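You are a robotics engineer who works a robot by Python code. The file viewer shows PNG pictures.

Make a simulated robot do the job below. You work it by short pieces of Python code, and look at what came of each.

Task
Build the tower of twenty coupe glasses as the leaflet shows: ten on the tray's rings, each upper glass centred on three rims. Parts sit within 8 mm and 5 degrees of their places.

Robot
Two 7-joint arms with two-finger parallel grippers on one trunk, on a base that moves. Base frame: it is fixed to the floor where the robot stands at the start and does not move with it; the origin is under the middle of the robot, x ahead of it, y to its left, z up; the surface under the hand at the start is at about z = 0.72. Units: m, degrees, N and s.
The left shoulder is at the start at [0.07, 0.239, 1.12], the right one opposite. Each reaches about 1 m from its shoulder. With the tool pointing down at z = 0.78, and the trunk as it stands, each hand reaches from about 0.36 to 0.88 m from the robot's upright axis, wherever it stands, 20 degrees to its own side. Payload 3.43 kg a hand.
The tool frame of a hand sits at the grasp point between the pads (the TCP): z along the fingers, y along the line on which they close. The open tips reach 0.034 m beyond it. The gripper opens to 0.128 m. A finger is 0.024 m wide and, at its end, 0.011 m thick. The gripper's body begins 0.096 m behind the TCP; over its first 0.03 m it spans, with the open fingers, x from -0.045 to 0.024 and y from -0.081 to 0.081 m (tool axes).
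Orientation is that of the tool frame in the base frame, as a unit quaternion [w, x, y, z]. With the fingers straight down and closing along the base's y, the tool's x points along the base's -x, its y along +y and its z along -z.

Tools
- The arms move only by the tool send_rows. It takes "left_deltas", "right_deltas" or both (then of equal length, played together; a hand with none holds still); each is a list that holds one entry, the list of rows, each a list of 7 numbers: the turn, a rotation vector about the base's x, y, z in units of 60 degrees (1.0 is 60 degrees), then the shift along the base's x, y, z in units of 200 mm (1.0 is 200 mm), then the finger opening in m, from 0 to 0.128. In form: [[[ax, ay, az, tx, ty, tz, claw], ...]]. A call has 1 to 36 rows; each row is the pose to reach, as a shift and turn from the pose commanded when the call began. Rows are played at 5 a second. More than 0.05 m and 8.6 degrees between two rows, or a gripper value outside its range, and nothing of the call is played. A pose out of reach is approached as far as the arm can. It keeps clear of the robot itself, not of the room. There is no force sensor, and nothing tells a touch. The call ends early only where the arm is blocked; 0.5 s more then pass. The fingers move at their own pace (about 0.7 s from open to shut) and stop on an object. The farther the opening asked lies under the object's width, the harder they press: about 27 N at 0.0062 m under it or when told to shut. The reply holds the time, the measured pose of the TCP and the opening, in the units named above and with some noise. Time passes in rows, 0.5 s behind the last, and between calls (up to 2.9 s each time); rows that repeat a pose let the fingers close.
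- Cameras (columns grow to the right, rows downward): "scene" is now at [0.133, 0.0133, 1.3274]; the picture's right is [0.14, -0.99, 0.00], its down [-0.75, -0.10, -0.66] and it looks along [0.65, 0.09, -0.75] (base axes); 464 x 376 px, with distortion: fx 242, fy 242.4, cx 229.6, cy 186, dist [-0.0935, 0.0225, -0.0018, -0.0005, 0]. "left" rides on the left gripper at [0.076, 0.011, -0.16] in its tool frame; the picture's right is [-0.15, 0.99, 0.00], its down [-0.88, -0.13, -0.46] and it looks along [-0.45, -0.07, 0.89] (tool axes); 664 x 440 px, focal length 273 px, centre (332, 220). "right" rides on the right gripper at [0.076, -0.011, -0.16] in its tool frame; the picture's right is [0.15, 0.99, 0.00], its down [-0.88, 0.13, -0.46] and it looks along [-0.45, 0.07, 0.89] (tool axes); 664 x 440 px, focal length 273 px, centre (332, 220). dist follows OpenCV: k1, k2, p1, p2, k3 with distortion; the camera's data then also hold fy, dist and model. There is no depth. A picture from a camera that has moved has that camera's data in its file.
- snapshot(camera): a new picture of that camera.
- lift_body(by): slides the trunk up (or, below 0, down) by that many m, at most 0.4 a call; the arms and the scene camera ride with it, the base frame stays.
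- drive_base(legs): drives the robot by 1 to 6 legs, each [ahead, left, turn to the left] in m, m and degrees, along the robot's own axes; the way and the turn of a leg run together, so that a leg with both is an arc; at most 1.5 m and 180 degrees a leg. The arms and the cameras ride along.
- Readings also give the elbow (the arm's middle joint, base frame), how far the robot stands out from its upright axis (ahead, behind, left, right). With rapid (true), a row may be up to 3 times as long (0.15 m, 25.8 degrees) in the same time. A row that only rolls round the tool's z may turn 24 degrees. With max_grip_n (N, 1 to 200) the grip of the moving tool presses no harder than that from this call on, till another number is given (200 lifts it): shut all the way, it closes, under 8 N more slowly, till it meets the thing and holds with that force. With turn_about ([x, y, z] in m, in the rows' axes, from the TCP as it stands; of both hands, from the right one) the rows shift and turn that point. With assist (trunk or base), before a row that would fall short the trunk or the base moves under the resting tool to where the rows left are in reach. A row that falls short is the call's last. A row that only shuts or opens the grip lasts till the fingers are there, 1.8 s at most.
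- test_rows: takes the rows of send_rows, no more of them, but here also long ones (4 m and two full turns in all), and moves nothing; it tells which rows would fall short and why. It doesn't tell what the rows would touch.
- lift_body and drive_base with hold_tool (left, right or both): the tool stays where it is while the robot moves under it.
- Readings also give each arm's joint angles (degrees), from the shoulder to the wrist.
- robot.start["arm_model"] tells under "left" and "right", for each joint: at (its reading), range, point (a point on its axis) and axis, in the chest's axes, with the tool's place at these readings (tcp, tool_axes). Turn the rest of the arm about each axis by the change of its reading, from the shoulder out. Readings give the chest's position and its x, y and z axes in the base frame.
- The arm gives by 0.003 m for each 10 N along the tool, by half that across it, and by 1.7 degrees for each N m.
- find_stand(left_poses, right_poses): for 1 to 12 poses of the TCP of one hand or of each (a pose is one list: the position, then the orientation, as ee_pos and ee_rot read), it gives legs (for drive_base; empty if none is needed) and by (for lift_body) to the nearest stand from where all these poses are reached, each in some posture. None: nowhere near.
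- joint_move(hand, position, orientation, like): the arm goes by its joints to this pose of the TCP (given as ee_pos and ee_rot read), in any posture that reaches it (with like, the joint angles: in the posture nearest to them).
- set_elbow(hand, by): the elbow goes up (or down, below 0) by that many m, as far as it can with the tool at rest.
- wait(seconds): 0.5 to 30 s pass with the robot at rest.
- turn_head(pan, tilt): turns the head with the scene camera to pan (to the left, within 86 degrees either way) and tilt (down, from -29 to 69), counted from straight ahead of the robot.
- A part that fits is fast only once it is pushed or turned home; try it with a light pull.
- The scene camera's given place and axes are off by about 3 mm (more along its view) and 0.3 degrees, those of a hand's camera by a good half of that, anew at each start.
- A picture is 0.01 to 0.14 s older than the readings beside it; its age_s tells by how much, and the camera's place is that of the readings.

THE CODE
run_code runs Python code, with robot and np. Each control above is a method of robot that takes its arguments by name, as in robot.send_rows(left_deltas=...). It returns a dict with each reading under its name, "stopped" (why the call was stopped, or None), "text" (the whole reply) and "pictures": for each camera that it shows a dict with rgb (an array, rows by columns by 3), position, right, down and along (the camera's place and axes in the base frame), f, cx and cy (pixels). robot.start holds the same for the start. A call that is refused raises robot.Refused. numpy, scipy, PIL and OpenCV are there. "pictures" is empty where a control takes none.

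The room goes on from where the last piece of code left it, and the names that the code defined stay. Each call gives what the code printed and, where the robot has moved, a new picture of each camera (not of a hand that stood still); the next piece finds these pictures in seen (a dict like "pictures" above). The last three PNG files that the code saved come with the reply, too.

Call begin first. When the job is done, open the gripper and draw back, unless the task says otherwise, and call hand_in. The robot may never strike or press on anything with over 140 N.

Request:
begin()

```text
The code runs in /workdir/runs/start0.
clock: 0.0
left_ee_pos: [0.4888, 0.4685, 1.0139]
left_ee_rot: [-0.001, 0.0, 1.0, 0.0]
left_gripper_width: 0.1281
left_joint angles: [78.4, 71.3, -53.2, 111.5, 96.1, -115.2, 40.4]
left_elbow: [0.231, 0.6384, 1.1075]
right_ee_pos: [0.6577, 0.0233, 0.9806]
right_ee_rot: [0.0, 0.0, 1.0, -0.002]
right_gripper_width: 0.128
right_joint angles: [82.9, 4.7, -60.8, 75.8, 74.6, -115.4, 65.8]
right_elbow: [0.4932, -0.2482, 1.0812]
trunk travel left (down, up): [-0.6, 0.34]
robot x, y, heading: [-0.0011, 0.0031, -0.1]
stands out: [0.711, 0.299, 0.72, 0.326]
chest position: [0.0048, 0.0018, 1.1198]
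chest axes: [[1.0, 0.0, -0.0041], [0.0, 1.0, -0.002], [0.0041, 0.002, 1.0]]
head pan, tilt: [7.8, 48.5]
at 0 s; pictures: scene, right, left
```

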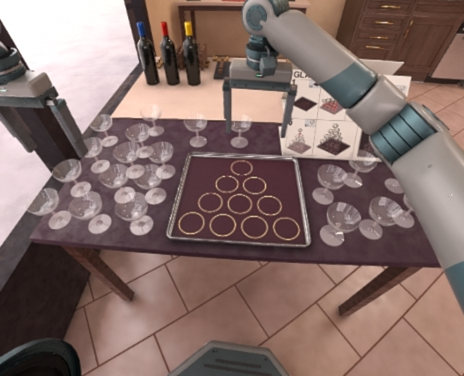

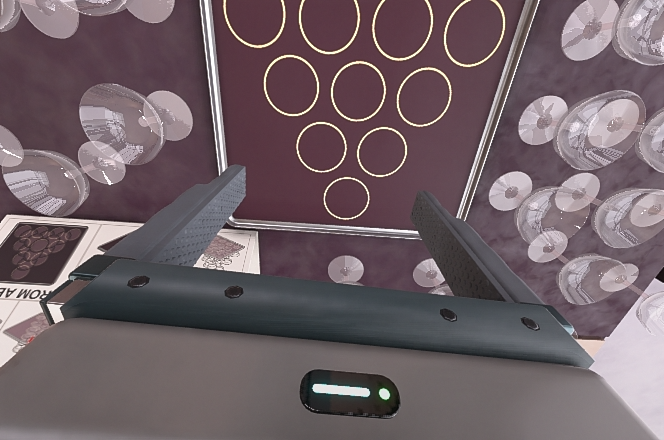

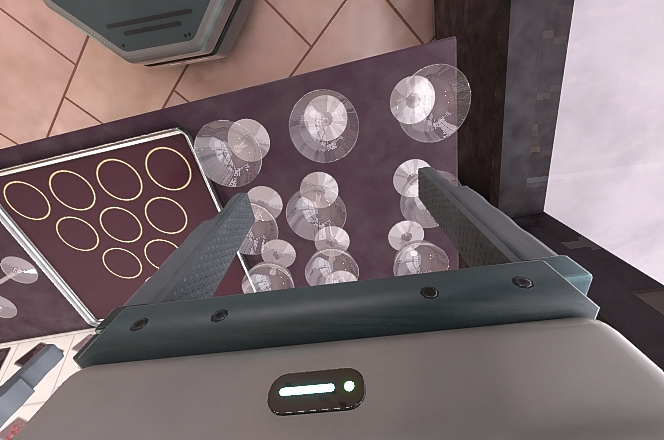

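```python
import os, json
print(robot.start.keys())
print(robot.start["arm_model"])
for k,v in robot.start["pictures"].items():
    print(k,{a:(b if a!='rgb' else b.shape) for a,b in v.items()})
print(os.listdir('.'))
from PIL import Image
im=Image.fromarray(robot.start["pictures"]["scene"]["rgb"]); im.resize((im.width*3,im.height*3),Image.LANCZOS).save('a.png')
```

```text
dict_keys(['stopped', 'text', 'clock', 'left_ee_pos', 'left_ee_rot', 'left_gripper_width', 'left_joint angles', 'left_elbow', 'right_ee_pos', 'right_ee_rot', 'right_gripper_width', 'right_joint angles', 'right_elbow', 'trunk travel left (down, up)', 'robot x, y, heading', 'stands out', 'chest position', 'chest axes', 'head pan, tilt', 'pictures', 'arm_model'])
{'left': {'at': [78.36, 71.32, -53.16, 111.55, 96.12, -115.23, 40.36], 'range': [[-66.0, 170.0], [-23.0, 147.0], [-147.0, 147.0], [2.0, 144.0], [-164.0, 164.0], [-115.0, 115.0], [-172.0, 172.0]], 'point': [[0.0654, 0.1611, 0.001], [0.0654, 0.2372, 0.0011], [0.1058, 0.359, -0.0068], [0.228, 0.6347, -0.0109], [0.3218, 0.5972, 0.0387], [0.4789, 0.4628, 0.1369], [0.4793, 0.4629, 0.0819]], 'axis': [[0.0, -1.0, -0.002], [0.1977, -0.0019, 0.9803], [-0.3139, -0.9475, 0.0614], [0.3985, -0.1902, -0.8972], [-0.6863, 0.5872, -0.4293], [-0.6475, -0.762, -0.0072], [-0.0073, -0.0033, 1.0]], 'slides': [False, False, False, False, False, False, False], 'tcp': [0.4806, 0.4635, -0.0991], 'tool_axes': [[-1.0, -0.0001, -0.0073], [-0.0002, 1.0, 0.0033], [0.0073, 0.0033, -1.0]]}, 'right': {'at': [82.86, 4.67, -60.78, 75.84, 74.64, -115.43, 65.76], 'range': [[-66.0, 170.0], [-23.0, 147.0], [-147.0, 147.0], [2.0, 144.0], [-164.0, 164.0], [-115.0, 115.0], [-172.0, 172.0]], 'point': [[0.0654, -0.1655, 0.0003], [0.0654, -0.2417, 0.0002], [0.1926, -0.2521, -0.0153], [0.4935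, -0.2481, -0.0356], [0.5634, -0.169, 0.0035], [0.6475, 0.0193, 0.1028], [0.6479, 0.0194, 0.0478]], 'axis': [[0.0, -1.0, -0.002], [-0.1202, 0.002, -0.9928], [0.9895, -0.0812, -0.1199], [0.0654, -0.4882, 0.8703], [0.3674, 0.8226, 0.4339], [0.912, -0.4102, 0.0057], [0.0073, 0.0023, -1.0]], 'slides': [False, False, False, False, False, False, False], 'tcp': [0.6492, 0.0198, -0.1332], 'tool_axes': [[-1.0, -0.0004, -0.0073], [-0.0004, 1.0, 0.0023], [0.0073, 0.0023, -1.0]]}}
scene {'position': array([0.133 , 0.0133, 1.3274]), 'right': array([ 0.1363, -0.9907,  0.0014]), 'down': array([-0.7451, -0.1035, -0.6589]), 'along': array([ 0.6529,  0.0888, -0.7522]), 'f': 242.0, 'cx': 229.6, 'cy': 186.0, 'fy': 242.4, 'dist': array([-0.0935,  0.0225, -0.0018, -0.0005,  0.    ]), 'model': 'radial', 'age_s': 0.067, 'rgb': (376, 464, 3)}
right {'position': array([0.5823, 0.0125, 1.1399]), 'right': array([-0.1495,  0.9888, -0.0023]), 'down': array([0.8808, 0.1342, 0.4542]), 'along': array([ 0.4493,  0.0659, -0.891 ]), 'f': 272.6, 'cx': 332.0, 'cy': 220.0, 'age_s': 0.078, 'rgb': (440, 664, 3)}
left {'position': array([0.413 , 0.478 , 1.1735]), 'right': array([ 0.1474,  0.989 , -0.0019]), 'down': array([ 0.8805, -0.1303,  0.4559]), 'along': array([ 0.4507, -0.0689, -0.89  ]), 'f': 272.6, 'cx': 332.0, 'cy': 220.0, 'age_s': 0.091, 'rgb': (440, 664, 3)}
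['now.json', '.link', '.new', '.mark', '.shown', 'printed.txt', 'pics']
at 0 s; pictures: a.png
```

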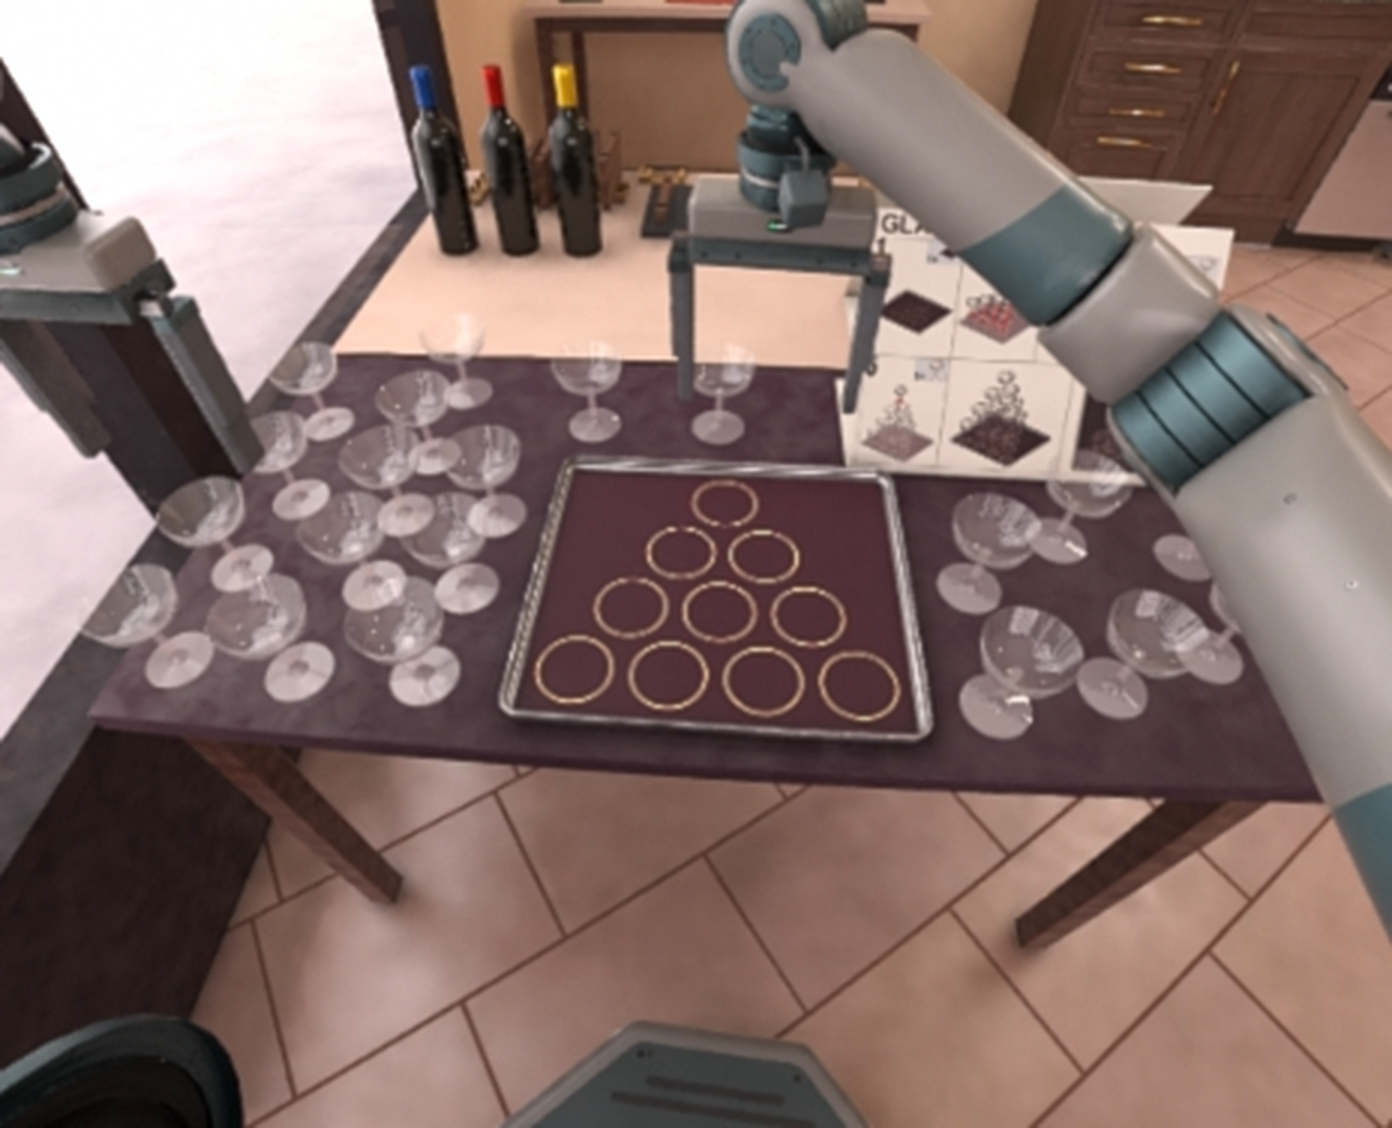

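```python
import cv2
from scipy.spatial.transform import Rotation as Rot, Slerp
from scipy.optimize import least_squares
np.set_printoptions(precision=4,suppress=True,linewidth=160)
S={'r':robot.start}
def q2R(q): return Rot.from_quat([q[1],q[2],q[3],q[0]]).as_matrix()
def R2q(R):
    q=Rot.from_matrix(R).as_quat(); return [float(q[3]),float(q[0]),float(q[1]),float(q[2])]
def camR(c):
    M=np.array([c['right'],c['down'],c['along']],float)
    u,s,vt=np.linalg.svd(M); return u@vt
def camK(c): return np.array([[c['f'],0,c['cx']],[0,c.get('fy',c['f']),c['cy']],[0,0,1.]])
def proj(c,P):
    P=np.atleast_2d(P); X=(P-np.array(c['position']))@camR(c).T
    x=X[:,0]/X[:,2]; y=X[:,1]/X[:,2]
    if 'dist' in c:
        k1,k2,p1,p2,k3=c['dist']; r2=x*x+y*y; g=1+k1*r2+k2*r2*r2+k3*r2**3
        x,y=x*g+2*p1*x*y+p2*(r2+2*x*x), y*g+p1*(r2+2*y*y)+2*p2*x*y
    return np.stack([c['f']*x+c['cx'],c.get('fy',c['f'])*y+c['cy']],1)
def ray(c,uv):
    uv=np.atleast_2d(np.array(uv,float))
    if 'dist' in c: xy=cv2.undistortPoints(uv[:,None,:],camK(c),np.array(c['dist']))[:,0,:]
    else: xy=(uv-[c['cx'],c['cy']])/c['f']
    d=np.c_[xy,np.ones(len(xy))]@camR(c); return d/np.linalg.norm(d,axis=1)[:,None]
def onz(c,uv,z):
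    d=ray(c,uv); p=np.array(c['position']); t=(z-p[2])/d[:,2]; return p+d*t[:,None]
def save(rgb,name,s=2,box=None,rot=False):
    if box: rgb=rgb[box[1]:box[3],box[0]:box[2]]
    if rot: rgb=rgb[::-1,::-1]
    Image.fromarray(np.ascontiguousarray(rgb)).resize((int(rgb.shape[1]*s),int(rgb.shape[0]*s)),Image.LANCZOS).save(name)
P0=robot.start['pictures']
c=P0['scene']
rings=np.array([(725,503),(681,552),(764,556),(631,607),(719,611),(808,616),(574,669),(668,675),(763,680),(859,685)])/3-0.33
print(onz(c,rings,0.725))
feet=np.array([(180,659),(299,671),(424,675),(242,568),(373,585),(467,588),(301,498),(405,514),(497,515),(327,423),(433,455),(467,393),(595,425),(717,427),(968,588),(996,706),(1112,688),(1210,657),(1058,540),(1183,557)])/3-0.33
print(onz(c,feet,0.722))
print(onz(c,np.array([(845,465),(1170,487),(92,718),(1310,798),(335,355),(455,245),(580,247)])/3,0.72))
c=P0['right']
print(onz(c,[(346,198),(321,147),(382,152),(291,85),(358,91),(424,97)],0.725))
```

```text
[[ 0.7487  0.0551  0.725 ]
 [ 0.6647  0.0955  0.725 ]
 [ 0.6715  0.0035  0.725 ]
 [ 0.5815  0.1361  0.725 ]
 [ 0.589   0.0446  0.725 ]
 [ 0.595  -0.0476  0.725 ]
 [ 0.4988  0.1771  0.725 ]
 [ 0.5049  0.085   0.725 ]
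 [ 0.5118 -0.0069  0.725 ]
 [ 0.5183 -0.0994  0.725 ]]
[[ 0.4501  0.5853  0.722 ]
 [ 0.4568  0.4516  0.722 ]
 [ 0.472   0.3232  0.722 ]
 [ 0.5745  0.5849  0.722 ]
 [ 0.5732  0.4222  0.722 ]
 [ 0.584   0.3172  0.722 ]
 [ 0.6906  0.5713  0.722 ]
 [ 0.6819  0.4295  0.722 ]
 [ 0.6952  0.319   0.722 ]
 [ 0.8336  0.6081  0.722 ]
 [ 0.7884  0.4355  0.722 ]
 [ 0.9219  0.4371  0.722 ]
 [ 0.8749  0.2415  0.722 ]
 [ 0.8928  0.0807  0.722 ]
 [ 0.6583 -0.2205  0.722 ]
 [ 0.513  -0.2319  0.722 ]
 [ 0.5474 -0.3525  0.722 ]
 [ 0.598  -0.4682  0.722 ]
 [ 0.7459 -0.3359  0.722 ]
 [ 0.7393 -0.4822  0.722 ]]
[[ 0.8413 -0.0889  0.72  ]
 [ 0.8623 -0.506   0.72  ]
 [ 0.372   0.6359  0.72  ]
 [ 0.4484 -0.5176  0.72  ]
 [ 0.9919  0.6747  0.72  ]
 [ 1.3628  0.6192  0.72  ]
 [ 1.3791  0.3844  0.72  ]]
[[ 0.748   0.0598  0.725 ]
 [ 0.6722  0.0084  0.725 ]
 [ 0.6658  0.1008  0.725 ]
 [ 0.5956 -0.043   0.725 ]
 [ 0.5892  0.0488  0.725 ]
 [ 0.5829  0.1408  0.725 ]]
at 0 s; pictures: none, as the robot has not moved
```

```python
AM=robot.start['arm_model']
def fk_chest(h,q):
    m=AM[h]; R=np.eye(3); t=np.zeros(3); pts=[]; axs=[]
    for i in range(7):
        p=np.array(m['point'][i]); a=np.array(m['axis'][i]); a=a/np.linalg.norm(a)
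        pts.append(R@p+t); axs.append(R@a)
        Ri=Rot.from_rotvec(a*np.radians(q[i]-m['at'][i])).as_matrix()
        t=R@(p-Ri@p)+t; R=R@Ri
    return R@np.array(m['tcp'])+t, R@np.array(m['tool_axes']).T, np.array(pts), np.array(axs)
def fk(h,q,r=None):
    r=r or S['r']; C=np.array(r['chest axes']).T; o=np.array(r['chest position'])
    p,R,pts,axs=fk_chest(h,q); return C@p+o, C@R, pts@C.T+o
def toolR(yaw,pitch,roll=0):
    # camera on top; yaw from +x to the left, pitch down
    R0=np.array([[0,0,1],[0,-1,0],[1,0,0.]]).T
    return Rot.from_euler('ZYX',[yaw,pitch,roll],degrees=True).as_matrix()@R0
def ik(h,p,R,q0,r=None,w=0.002):
    lo,hi=np.array(AM[h]['range']).T
    q0=np.clip(q0,lo+1,hi-1)
    def f(q):
        pp,RR,_=fk(h,q,r); return np.r_[(pp-p)*10,Rot.from_matrix(RR@R.T).as_rotvec()*3,(q-q0)*w/57]
    s=least_squares(f,q0,bounds=(lo,hi),max_nfev=60); return s.x,np.linalg.norm(s.fun[:6])
for h in ['left','right']:
    print(fk(h,S['r'][h+'_joint angles']))
rng=np.random.default_rng(0)
for h,p in [('right',[0.68,-0.3,1.02]),('left',[0.6,0.4,1.02])]:
    lo,hi=np.array(AM[h]['range']).T
    for k in range(12):
        q,e=ik(h,np.array(p),toolR(0,10),rng.uniform(lo,hi))
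        if e<0.01: print(h,q.round(0),fk(h,q)[2][3].round(2))
```

```text
(array([0.4853, 0.4651, 1.0179]), array([[-1.    , -0.0014,  0.0037],
       [-0.0014,  1.    ,  0.001 ],
       [-0.0037,  0.001 , -1.    ]]), array([[0.0702, 0.1629, 1.1202],
       [0.0702, 0.239 , 1.1202],
       [0.1106, 0.3608, 1.1119],
       [0.2329, 0.6364, 1.1068],
       [0.3269, 0.5991, 1.156 ],
       [0.4845, 0.4649, 1.2539],
       [0.4847, 0.4649, 1.1989]]))
(array([0.654 , 0.021 , 0.9841]), array([[-1.    ,  0.0017,  0.0043],
       [ 0.0017,  1.    ,  0.0001],
       [-0.0043,  0.0001, -1.    ]]), array([[ 0.0702, -0.1637,  1.1202],
       [ 0.0702, -0.2399,  1.1202],
       [ 0.1973, -0.2504,  1.1043],
       [ 0.4982, -0.2466,  1.083 ],
       [ 0.5683, -0.1675,  1.1216],
       [ 0.653 ,  0.021 ,  1.2201],
       [ 0.6532,  0.021 ,  1.1651]]))
right [  44.   53.  -42.  131.    5.  -71. -119.] [ 0.28 -0.57  0.94]
right [ 76.  62. -84. 131.   2. -69. -93.] [ 0.3  -0.6   1.07]
left [  11.   54.   -0.  138. -161.   63.   43.] [0.15 0.59 0.88]
left [ 121.   -8.  137.  138.  158.  101. -146.] [0.45 0.2  1.32]
left [  48.  -18.   56.  138.   18. -105.  128.] [0.39 0.13 0.86]
left [  13.   65.   -9.  138.   13.  -59. -122.] [0.14 0.63 0.95]
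left [ 110.  -18.  124.  138.  164.  107. -128.] [0.47 0.13 1.24]
left [  15.   30.   15.  138. -153.   74.   14.] [0.2  0.46 0.78]
left [ 118.  -11.  134.  138.  -21. -103.   39.] [0.45 0.18 1.3 ]
left [ 28.   2.  34. 138.  27. -92. 160.] [0.3  0.27 0.76]
left [ 116.  -13.  131.  138.  -19. -104.   43.] [0.46 0.16 1.29]
at 0 s; pictures: none, as the robot has not moved
```

```python
CMD={h:[np.array(S['r'][h+'_ee_pos']),q2R(S['r'][h+'_ee_rot']),0.128] for h in ['left','right']}
def upd(r):
    S['r']=r; return r
def meas(h,r=None):
    r=r or S['r']; return np.array(r[h+'_ee_pos']),q2R(r[h+'_ee_rot'])
def sync(h):
    CMD[h][0],CMD[h][1]=meas(h)
def interp(p0,R0,g0,p1,R1,g1,v=0.03,w=6,nmin=1,ease=True):
    rv=Rot.from_matrix(R1@R0.T).as_rotvec(); ang=np.degrees(np.linalg.norm(rv)); L=np.linalg.norm(p1-p0)
    k=1.5 if ease else 1
    n=max(nmin,int(np.ceil(k*L/v)),int(np.ceil(k*ang/w)))
    out=[]
    for i in range(1,n+1):
        s=i/n
        if ease: s=s*s*(3-2*s)
        out.append((p0+(p1-p0)*s,Rot.from_rotvec(rv*s).as_matrix()@R0,g0+(g1-g0)*s))
    return out
def rows_of(h,poses):
    p0,R0,_=CMD[h]
    return [[*map(float,np.degrees(Rot.from_matrix(R@R0.T).as_rotvec())/60),*map(float,(p-p0)/0.2),float(g)] for p,R,g in poses]
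def play(h,poses,**kw):
    for i in range(0,len(poses),36):
        ch=poses[i:i+36]
        r=upd(robot.send_rows(**{h+'_deltas':[rows_of(h,ch)]},**kw))
        CMD[h]=[np.array(ch[-1][0]),ch[-1][1],ch[-1][2]]
        if r['stopped']:
            print('STOPPED',r['stopped'],r['text']); sync(h); raise RuntimeError('stopped')
    return r
def err(h):
    p,R=meas(h); return (p-CMD[h][0])*1000,np.degrees(Rot.from_matrix(R@CMD[h][1].T).as_rotvec())
def move(h,p=None,R=None,g=None,v=0.045,w=8,nmin=1,hold=0,**kw):
    p0,R0,g0=CMD[h]
    p=p0 if p is None else np.array(p,float); R=R0 if R is None else R; g=g0 if g is None else g
    ps=interp(p0,R0,g,p,R,g,v,w,nmin); ps+= [ps[-1]]*hold
    return play(h,ps,**kw)
def downR(yaw,pitch):
    return toolR(yaw,pitch,180)
print(downR(0,90).round(2))
r=move('right',[0.66,-0.1,1.04])
r=move('right',[0.70,-0.30,1.03],downR(0,38))
print(r['text'],err('right'))
save(r['pictures']['right']['rgb'],'a.png',2,rot=True)
```

```text
[[-1. -0.  0.]
 [-0.  1.  0.]
 [-0. -0. -1.]]
clock: 5.2
left_ee_pos: [0.4889, 0.4671, 1.0144]
left_ee_rot: [-0.001, 0.0, 1.0, -0.001]
left_gripper_width: 0.1281
left_joint angles: [77.7, 71.2, -52.5, 111.3, 95.9, -115.4, 40.1]
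left_elbow: [0.2331, 0.6351, 1.1049]
right_ee_pos: [0.6988, -0.3017, 1.0313]
right_ee_rot: [0.438, -0.002, 0.899, 0.002]
right_gripper_width: 0.128
right_joint angles: [92.5, 57.8, -83.4, 119.8, 48.7, -72.9, 66.7]
right_elbow: [0.3235, -0.5856, 1.1344]
right joints allow a turn about the tool's z of: [210.0, -270.0]
trunk travel left (down, up): [-0.6, 0.34]
robot x, y, heading: [-0.0011, 0.0031, -0.1]
stands out: [0.733, 0.299, 0.718, 0.658]
chest position: [0.0036, 0.0002, 1.1196]
chest axes: [[1.0, -0.0001, -0.0034], [0.0001, 1.0, -0.0004], [0.0034, 0.0004, 1.0]]
head pan, tilt: [7.8, 48.5] (array([-1.2, -1.7,  1.3]), array([0.1055, 0.0486, 0.3064]))
Traceback (most recent call last):
  File "code4", line 43, in <module>
    save(r['pictures']['right']['rgb'],'a.png',2,rot=True)
         ~~~~~~~~~~~~~^^^^^^^^^
KeyError: 'right'
at 5 s; pictures: scene, right
```

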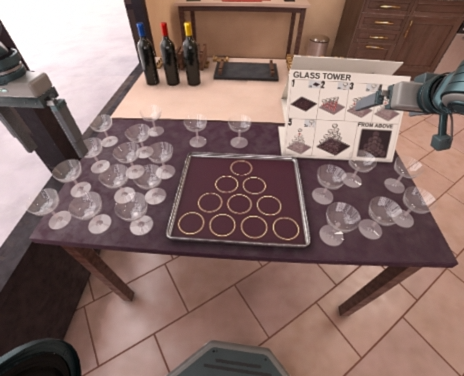

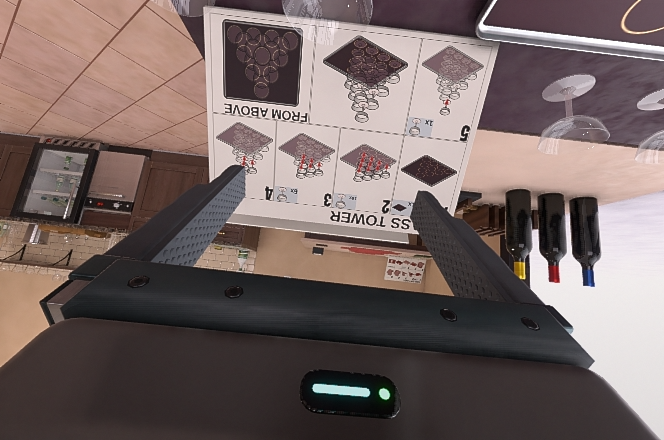

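```python
save(seen['right']['rgb'],'a.png',4,box=(190,0,510,245),rot=True)
r=robot.snapshot(camera='right'); print(r.keys()); print(r['text'])
print(os.listdir('pics'))
```

```text
dict_keys(['stopped', 'text', 'taken', 'pictures'])
taken
['001_scene.png', '001_right.png', '004_right.png', '005_right.png', '004_right.json', '000_scene.png', '000_left.json', '001_right.json', '000_left.png', '005_right.json', '000_scene.json', '004_left.json', '004_left.png', '000_right.png', '001_left.png', '001_left.json', '004_scene.json', '004_scene.png', '001_scene.json', '000_right.json']
at 5 s; pictures: a.png
```

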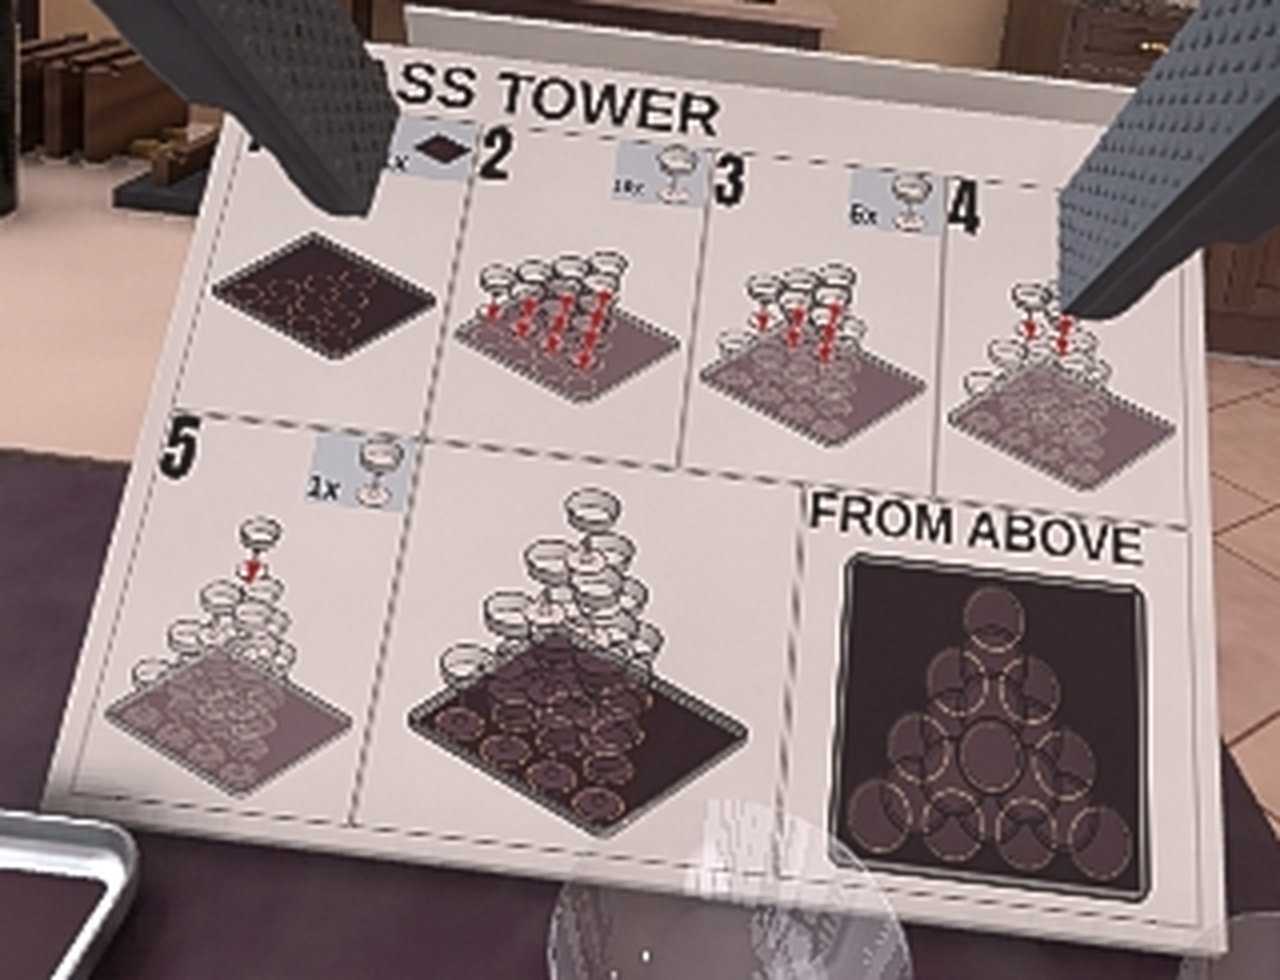

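```python
PICS=[]
def snap(h,tag=''):
    c=robot.snapshot(camera=h)['pictures'][h]; c=dict(c); c['tag']=tag; c['h']=h
    if h in CMD: c['cmd']=(CMD[h][0].copy(),CMD[h][1].copy(),CMD[h][2])
    c['rd']=S['r']; PICS.append(c); return c
for i in range(5):
    r=upd(robot.wait(seconds=0.5)); c=snap('right'); print(r['right_ee_pos'],r['right_ee_rot'],c['position'],c['along'],r['robot x, y, heading'],r['chest position'])
print(CMD['right'][0])
PICS.clear()
move('right',[0.66,-0.35,0.98],downR(0,90),hold=2); c=snap('right','rg'); save(c['rgb'],'a.png',2,rot=True); print(err('right'))
move('right',[0.60,0.03,0.98],downR(0,90),hold=2); c=snap('right','ring'); save(c['rgb'],'b.png',2,rot=True); print(err('right'))
```

```text
[0.6979, -0.3012, 1.0301] [0.438, -0.002, 0.899, 0.002] [ 0.5255 -0.3138  1.0697] [ 0.9783  0.0729 -0.1939] [-0.0011, 0.0031, -0.1] [0.0036, 0.0002, 1.1196]
[0.6979, -0.3009, 1.0302] [0.438, -0.002, 0.899, 0.002] [ 0.5255 -0.3135  1.0698] [ 0.9783  0.073  -0.1939] [-0.0011, 0.0031, -0.1] [0.0036, 0.0002, 1.1196]
[0.6979, -0.3008, 1.0302] [0.438, -0.002, 0.899, 0.002] [ 0.5255 -0.3135  1.0697] [ 0.9783  0.073  -0.1939] [-0.0011, 0.0031, -0.1] [0.0036, 0.0002, 1.1196]
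[0.6979, -0.3008, 1.0302] [0.438, -0.002, 0.899, 0.002] [ 0.5255 -0.3135  1.0698] [ 0.9783  0.073  -0.1939] [-0.0011, 0.0031, -0.1] [0.0036, 0.0002, 1.1196]
[0.6979, -0.3009, 1.0302] [0.438, -0.002, 0.899, 0.002] [ 0.5255 -0.3135  1.0697] [ 0.9783  0.073  -0.1939] [-0.0011, 0.0031, -0.1] [0.0036, 0.0002, 1.1196]
[ 0.7  -0.3   1.03]
(array([-1.7, -0.3,  0.7]), array([ 0.3438,  0.1146, -0.    ]))
(array([-0.7, -2.1,  2.2]), array([ 0.2292,  0.1146, -0.    ]))
at 13 s; pictures: scene, right, a.png, b.png
```

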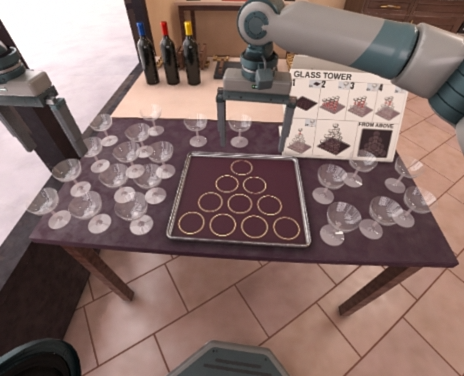

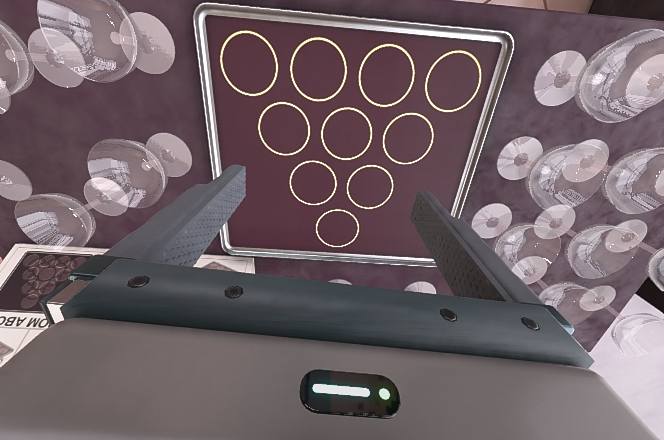

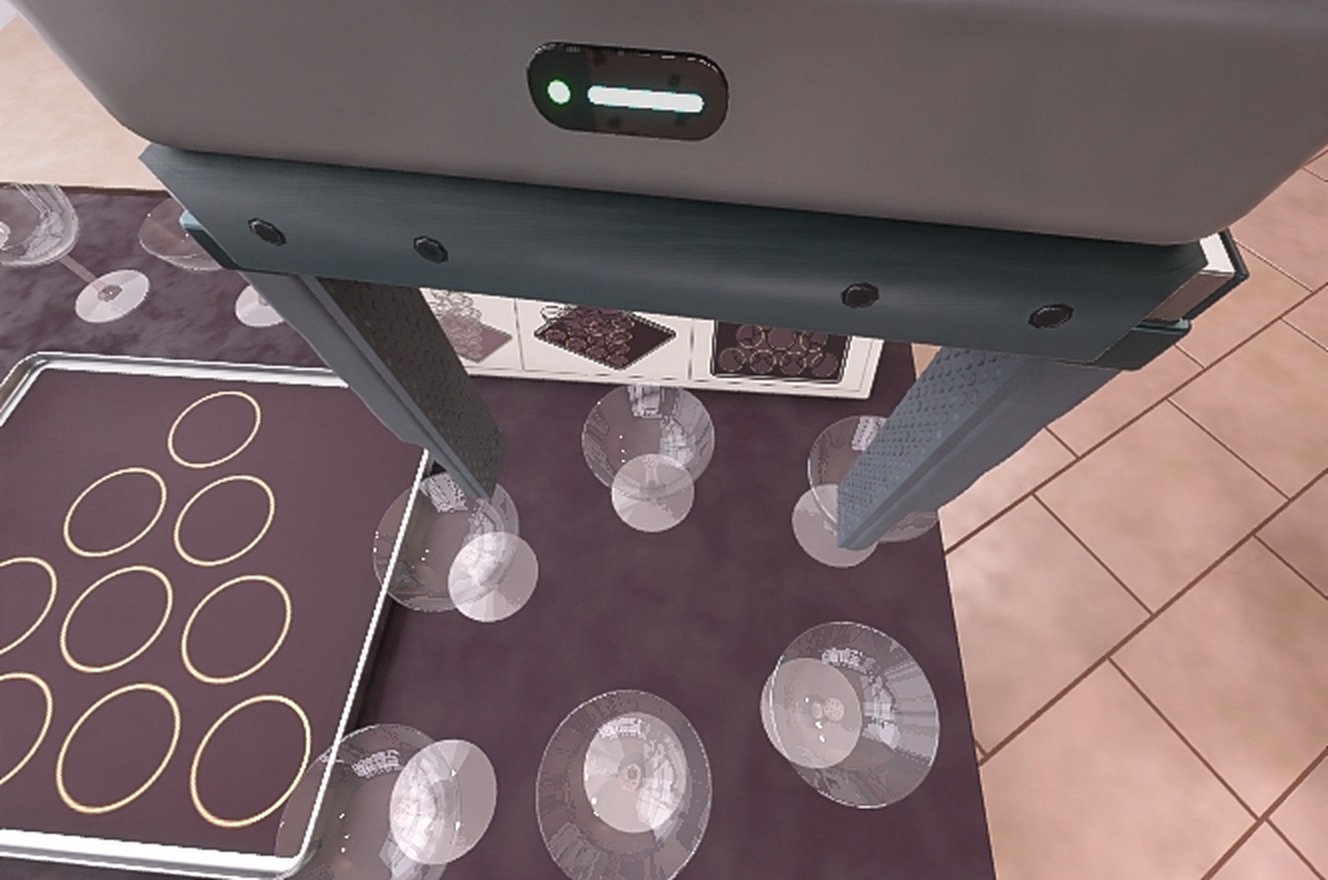

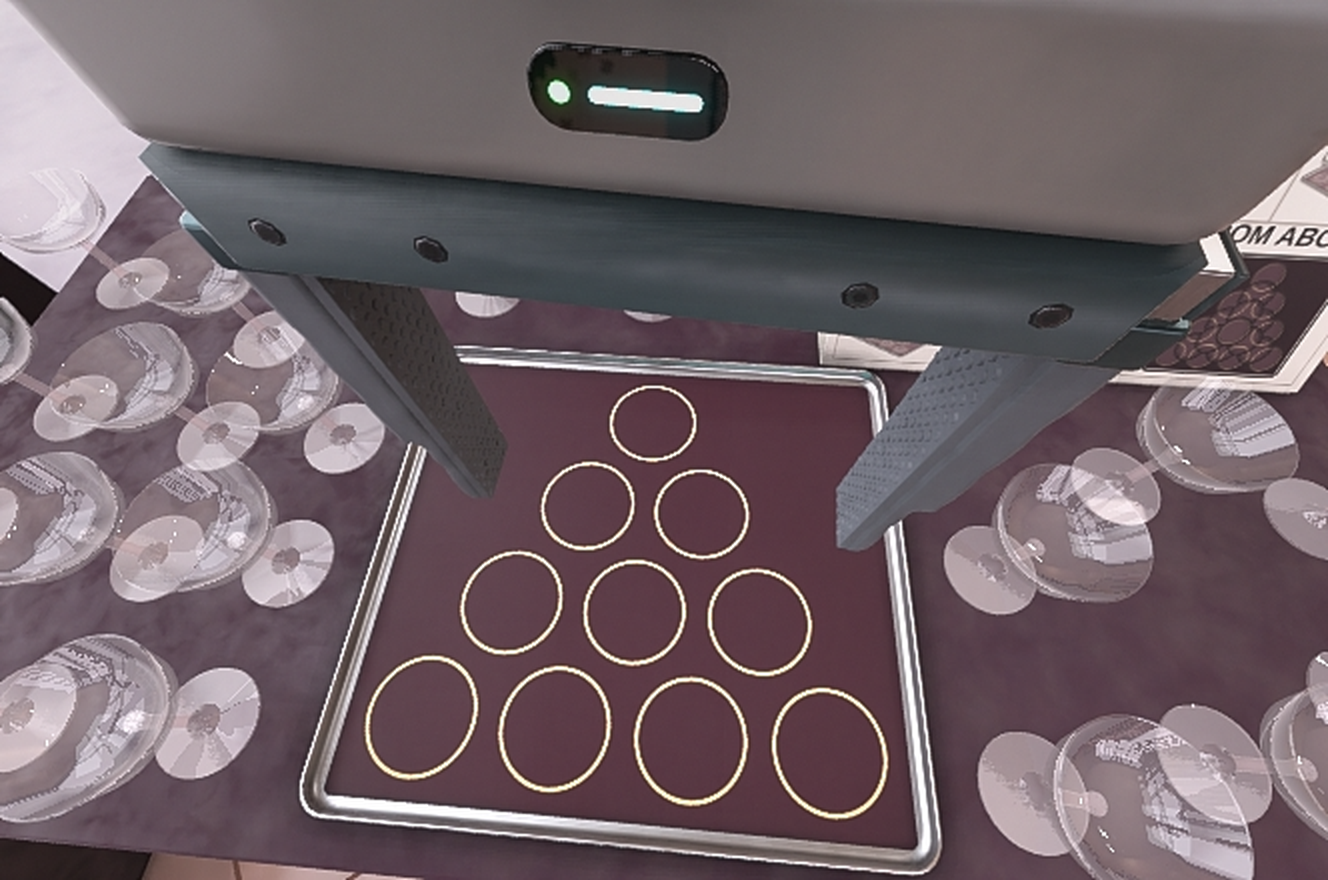

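```python
for p,yaw,pitch in [([0.62,0.03,0.93],35,85),([0.62,0.03,0.95],-35,85),([0.60,0.02,0.97],0,65),([0.64,0.05,0.90],0,90),([0.66,0.04,1.0],70,90)]:
    move('right',p,downR(yaw,pitch),hold=3); c=snap('right','ring'); print(err('right'),S['r']['right_joint angles'])
W=np.vstack([np.hstack([PICS[-5]['rgb'],PICS[-4]['rgb']]),np.hstack([PICS[-3]['rgb'],PICS[-2]['rgb']])]); save(W,'a.png',1)
```

```text
(array([-2.5,  0.4,  0.6]), array([-0.0364,  0.0616,  0.0571])) [93.5, 13.2, -87.8, 90.7, 90.0, -89.1, 42.5]
(array([-1. ,  1.3,  0.4]), array([0.0269, 0.0646, 0.1613])) [96.9, 10.0, -89.5, 87.7, 91.9, -93.8, 112.4]
(array([-1. , -0.6, -0.1]), array([ 0.1119, -0.07  ,  0.0248])) [101.2, 15.1, -93.9, 109.5, 74.7, -87.4, 95.2]
(array([-2.7, -0.9,  1.2]), array([ 0.4584,  0.2292, -0.1146])) [92.2, 7.7, -91.3, 79.6, 92.5, -88.9, 72.0]
(array([-1.8, -1. ,  0.8]), array([ 0.1502,  0.385 , -0.2038])) [97.9, 6.9, -85.8, 73.3, 96.3, -97.0, -2.7]
at 27 s; pictures: scene, right, a.png
```

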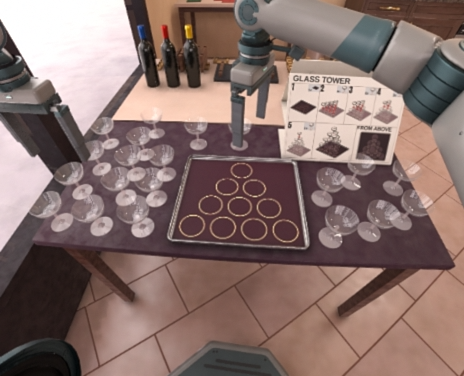

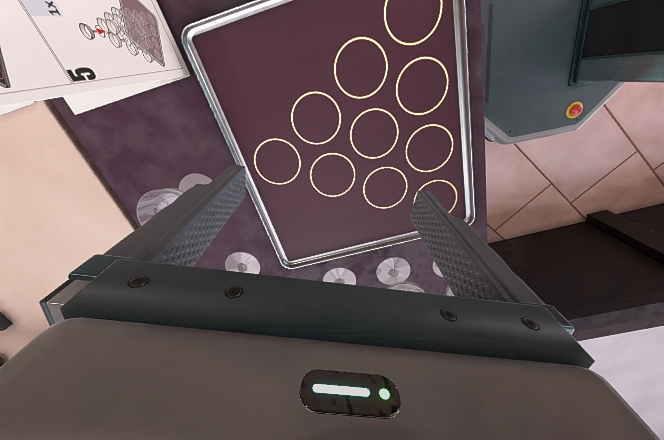

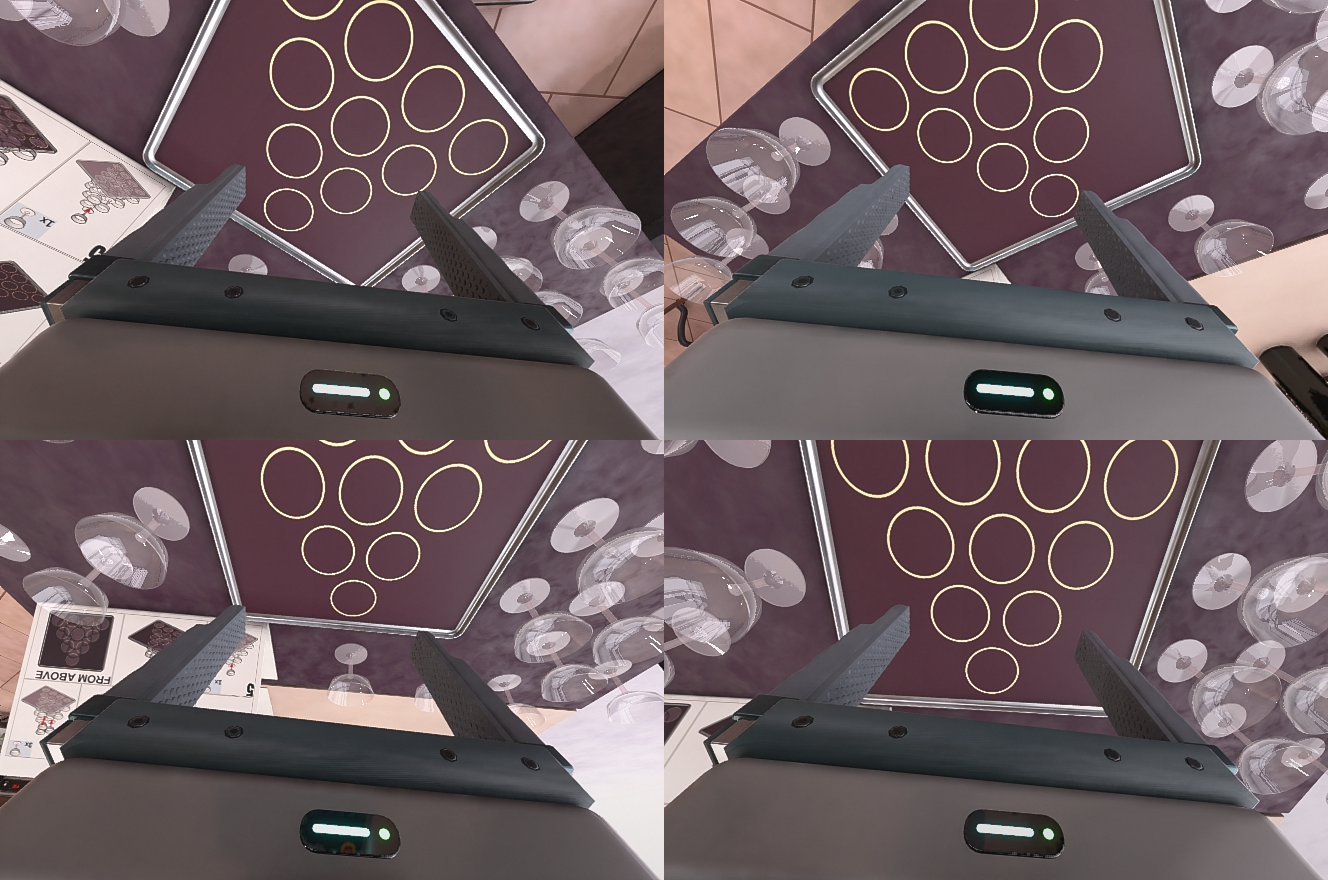

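```python
from scipy.ndimage import map_coordinates
def ring_centres(t):
    x,y,z,yaw,d=t[:5]; out=[]
    for i in range(4):
        for j in range(i+1):
            out.append([(2-i)*d*np.sqrt(3)/2,(i/2-j)*d])
    out=np.array(out); c,s=np.cos(yaw),np.sin(yaw)
    return np.c_[x+c*out[:,0]-s*out[:,1],y+s*out[:,0]+c*out[:,1],np.full(10,z)]
CAL={'left':np.zeros(6),'right':np.zeros(6),'scene':np.zeros(6)}
def fix(c,e=None):
    e=CAL[c['h']] if e is None else e
    R=camR(c); d=dict(c); d['position']=np.array(c['position'])+R.T@e[:3]
    R2=Rot.from_rotvec(e[3:]).as_matrix()@R; d['right'],d['down'],d['along']=R2; return d
def ring_pts(c,t,win=0.008,n=48):
    cc=fix(c); im=c['rgb'].astype(float); Y=im[...,1]*1.0-0.6*im[...,2]+0.0*im[...,0]
    out=[]
    for k,C in enumerate(ring_centres(t)):
        for a in np.arange(n)*2*np.pi/n:
            rr=t[5]+np.linspace(-win,win,41)
            P=C+np.c_[rr*np.cos(a),rr*np.sin(a),0*rr]
            if ((P-cc['position'])@cc['along']).min()<0.05: continue
            uv=proj(cc,P)
            if uv.min()<1 or uv[:,0].max()>im.shape[1]-2 or uv[:,1].max()>im.shape[0]-2: continue
            v=map_coordinates(Y,[uv[:,1],uv[:,0]],order=1)
            base=np.median(v); m=v.max()
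            if m-base<35 or base>40: continue
            w=np.clip(v-base-0.3*(m-base),0,None)
            if w[0]>0 or w[-1]>0: continue
            out.append([k,*((uv*w[:,None]).sum(0)/w.sum())])
    return np.array(out)
def ring_res(c,t,pts,e=None):
    cc=fix(c,e); P=onz(cc,pts[:,1:],t[2]); C=ring_centres(t)[pts[:,0].astype(int)]
    return (np.linalg.norm((P-C)[:,:2],axis=1)-t[5])*1000
T=np.array([0.589,0.049,0.725,np.radians(4),0.0925,0.038])
RP=[c for c in PICS]
for it in range(3):
    D=[ring_pts(c,T) for c in RP]
    def f(x): return np.concatenate([ring_res(c,x[:6],d,x[6:]) for c,d in zip(RP,D)]+[x[6:9]/0.002*0.5,x[9:]/0.004*0.5])
    s=least_squares(f,np.r_[T,CAL['right']],loss='soft_l1',f_scale=0.5,x_scale=0.001)
    T=s.x[:6]; CAL['right']=s.x[6:]
    print(T,CAL['right'][:3]*1000,np.degrees(CAL['right'][3:]),[len(d) for d in D],[np.round(np.std(ring_res(c,T,d)),2) for c,d in zip(RP,D)])
for c,d in zip(RP,D):
    s=least_squares(lambda x:ring_res(c,np.r_[x[:4],T[4:]],d),T[:4],loss='soft_l1',f_scale=0.5,x_scale=0.001); print((s.x-T[:4])*1000,np.std(s.fun))
```

```text
[0.5925 0.0522 0.7234 0.0698 0.092  0.0364] [ 1.0506 -0.5461  1.4906] [ 0.3075 -0.0857 -0.0216] [377, 480, 420, 410, 301, 410, 386] [np.float64(0.23), np.float64(0.5), np.float64(0.55), np.float64(0.43), np.float64(0.28), np.float64(0.18), np.float64(0.21)]
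[0.5925 0.0522 0.7234 0.0697 0.092  0.0364] [ 1.0649 -0.5502  1.4903] [ 0.3069 -0.0847 -0.0217] [378, 480, 431, 410, 303, 414, 443] [np.float64(0.22), np.float64(0.5), np.float64(0.55), np.float64(0.43), np.float64(0.28), np.float64(0.17), np.float64(0.2)]
[0.5925 0.0522 0.7234 0.0697 0.092  0.0364] [ 1.0652 -0.5502  1.4905] [ 0.3068 -0.0846 -0.0217] [378, 480, 431, 410, 303, 414, 443] [np.float64(0.22), np.float64(0.5), np.float64(0.55), np.float64(0.43), np.float64(0.28), np.float64(0.17), np.float64(0.2)]
[-0.0468  0.3148 -0.3669  2.2204] 0.14228121017630993
[-0.6682 -0.1386  0.0263 -0.9335] 0.14316834727269415
[ 0.7136  0.0182 -0.1354 -1.6365] 0.17414749605779417
[0.4247 0.0732 0.5991 0.6118] 0.13046398496171083
[-0.6448 -0.1789  0.8515  0.5456] 0.14602667958519203
[-0.0342  0.0493 -0.3453  0.0756] 0.14029603214037764
[-0.1329  0.1325 -0.1261 -1.1575] 0.13774967404159025
at 27 s; pictures: none, as the robot has not moved
```

```python
upd(robot.turn_head(pan=85,tilt=45)); a=snap('scene')
upd(robot.turn_head(pan=-85,tilt=45)); b=snap('scene')
upd(robot.turn_head(pan=0,tilt=45))
save(np.hstack([a['rgb'],b['rgb']]),'a.png',1.5)
print(S['r']['text'])
```

```text
clock: 34.0
left_ee_pos: [0.4882, 0.4672, 1.0145]
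left_ee_rot: [-0.001, 0.0, 1.0, -0.001]
left_gripper_width: 0.1281
left_joint angles: [73.2, 71.0, -48.8, 112.2, 94.5, -115.3, 40.2]
left_elbow: [0.2318, 0.6359, 1.1067]
right_ee_pos: [0.6582, 0.039, 1.0007]
right_ee_rot: [-0.002, -0.572, 0.82, 0.003]
right_gripper_width: 0.128
right_joint angles: [97.9, 6.9, -85.8, 73.3, 96.3, -97.0, -2.7]
right_elbow: [0.4932, -0.2564, 1.1946]
trunk travel left (down, up): [-0.613, 0.327]
robot x, y, heading: [-0.0011, 0.0031, -0.1]
stands out: [0.739, 0.299, 0.721, 0.328]
chest position: [0.0051, 0.0018, 1.1327]
chest axes: [[1.0, 0.0, -0.0041], [0.0, 1.0, -0.002], [0.0041, 0.002, 1.0]]
head pan, tilt: [0.0, 45.0]
at 34 s; pictures: scene, a.png
```

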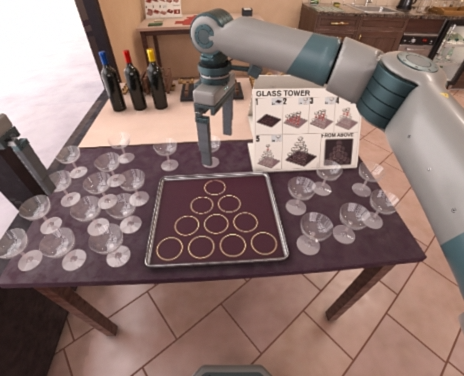

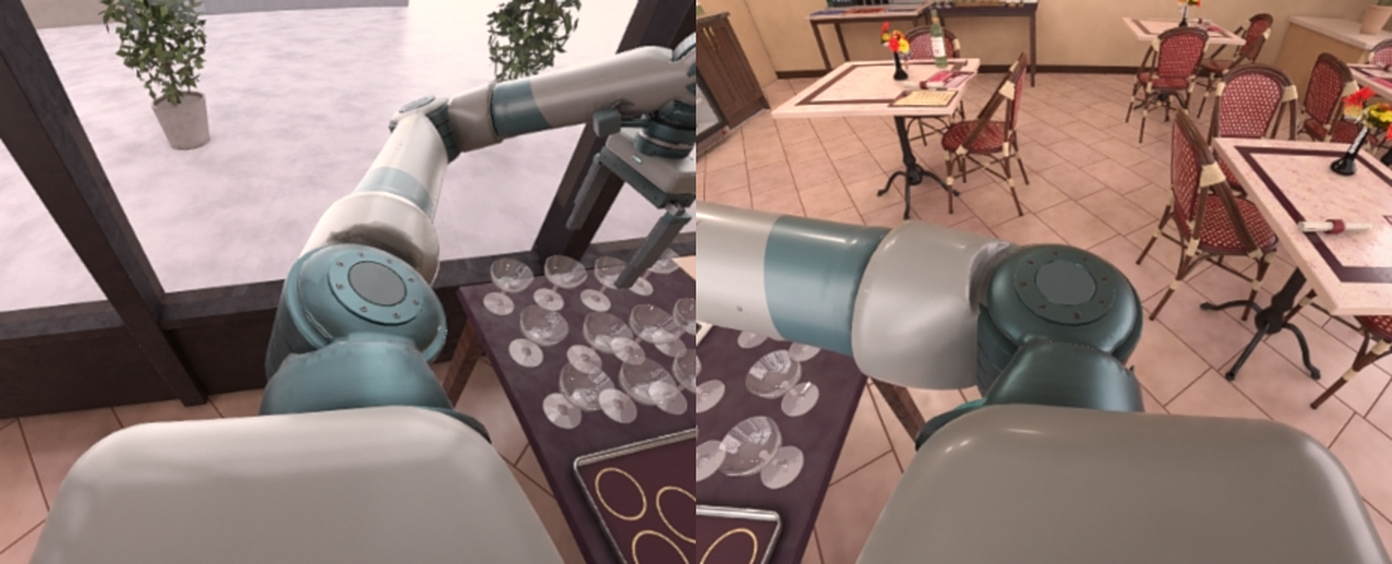

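```python
print('wall foot',onz(a,np.array([(0,420),(205,402),(250,395)])/1.5,0))
print('table',onz(b,np.array([(1215-696,140),(1335-696,310),(1390-696,315)])/1.5,0.75))
print('chair',onz(b,np.array([(1150-696,318),(1140-696,265),(1315-696,405),(1230-696,378)])/1.5,0.))
move('right',[0.55,-0.25,1.08],downR(70,90))
move('right',[0.42,-0.52,1.08],downR(100,90))
print(S['r']['text'])
print(robot.test_rows(right_deltas=[rows_of('right',interp(*CMD['right'],np.array([0.32,-0.52,1.08]),downR(160,65),0.128,0.045,8))])['text'])
```

```text
wall foot [[-1.2728  0.7456  0.    ]
 [-0.4391  0.7791  0.    ]
 [-0.2603  0.7972  0.    ]]
table [[-0.5138 -1.5194  0.75  ]
 [-0.5631 -0.6347  0.75  ]
 [-0.693  -0.6293  0.75  ]]
chair [[-0.3707 -1.2079  0.    ]
 [-0.3615 -1.582   0.    ]
 [-1.0089 -0.7973  0.    ]
 [-0.6782 -0.9042  0.    ]]
clock: 39.4
left_ee_pos: [0.4895, 0.466, 1.0148]
left_ee_rot: [-0.001, 0.0, 1.0, 0.0]
left_gripper_width: 0.1281
left_joint angles: [72.9, 71.0, -49.0, 111.9, 94.2, -115.0, 39.9]
left_elbow: [0.2317, 0.6338, 1.1055]
right_ee_pos: [0.4176, -0.5209, 1.0793]
right_ee_rot: [0.002, 0.767, -0.642, -0.001]
right_gripper_width: 0.128
right_joint angles: [109.8, 83.2, -81.0, 113.4, 104.4, -115.2, -66.5]
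right_elbow: [0.1467, -0.6611, 1.1677]
right joints allow a turn about the tool's z of: [240.0, -100.0]
trunk travel left (down, up): [-0.613, 0.327]
robot x, y, heading: [-0.0011, 0.0031, -0.1]
stands out: [0.548, 0.299, 0.718, 0.733]
chest position: [0.0033, 0.0006, 1.1342]
chest axes: [[1.0, 0.0, -0.0027], [0.0, 1.0, 0.0001], [0.0027, -0.0001, 1.0]]
head pan, tilt: [0.0, 45.0]
right hand would fall short: row 8, 9, 10, 11, 12, 13 (row 8: joint 1, 3, 6 at its end (1 is at the shoulder); short by 0.01 m and 6.0 degrees; another posture of the arm reaches the last pose; with assist the robot looks for a place from which the rows are in reach)
at 39 s; pictures: scene, right
```

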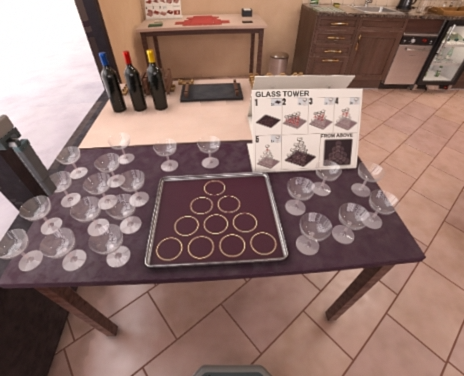

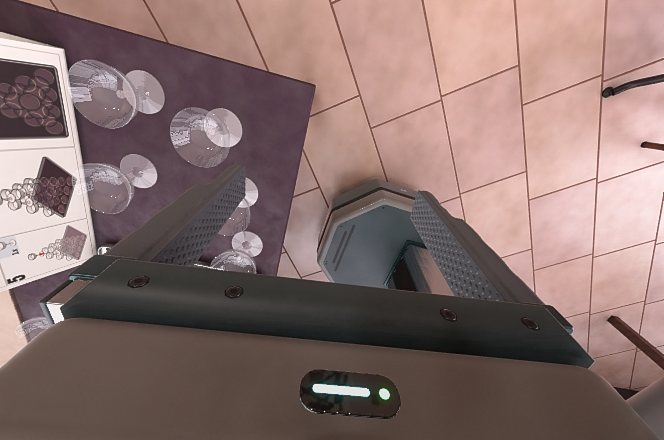

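```python
c=snap('right'); print(onz(c,[(610,319),(643,146),(606,93),(610,390)],0))
move('right',R=downR(140,90)); c=snap('right'); save(c['rgb'],'a.png',2)
print(S['r']['right_joint angles'])
```

```text
[[-1.651   0.119   0.    ]
 [-0.9763 -0.7909  0.    ]
 [-0.6546 -0.912   0.    ]
 [-2.2123  0.7122  0.    ]]
[107.0, 82.9, -78.0, 113.2, 104.2, -115.9, -106.4]
at 42 s; pictures: scene, right, a.png
```

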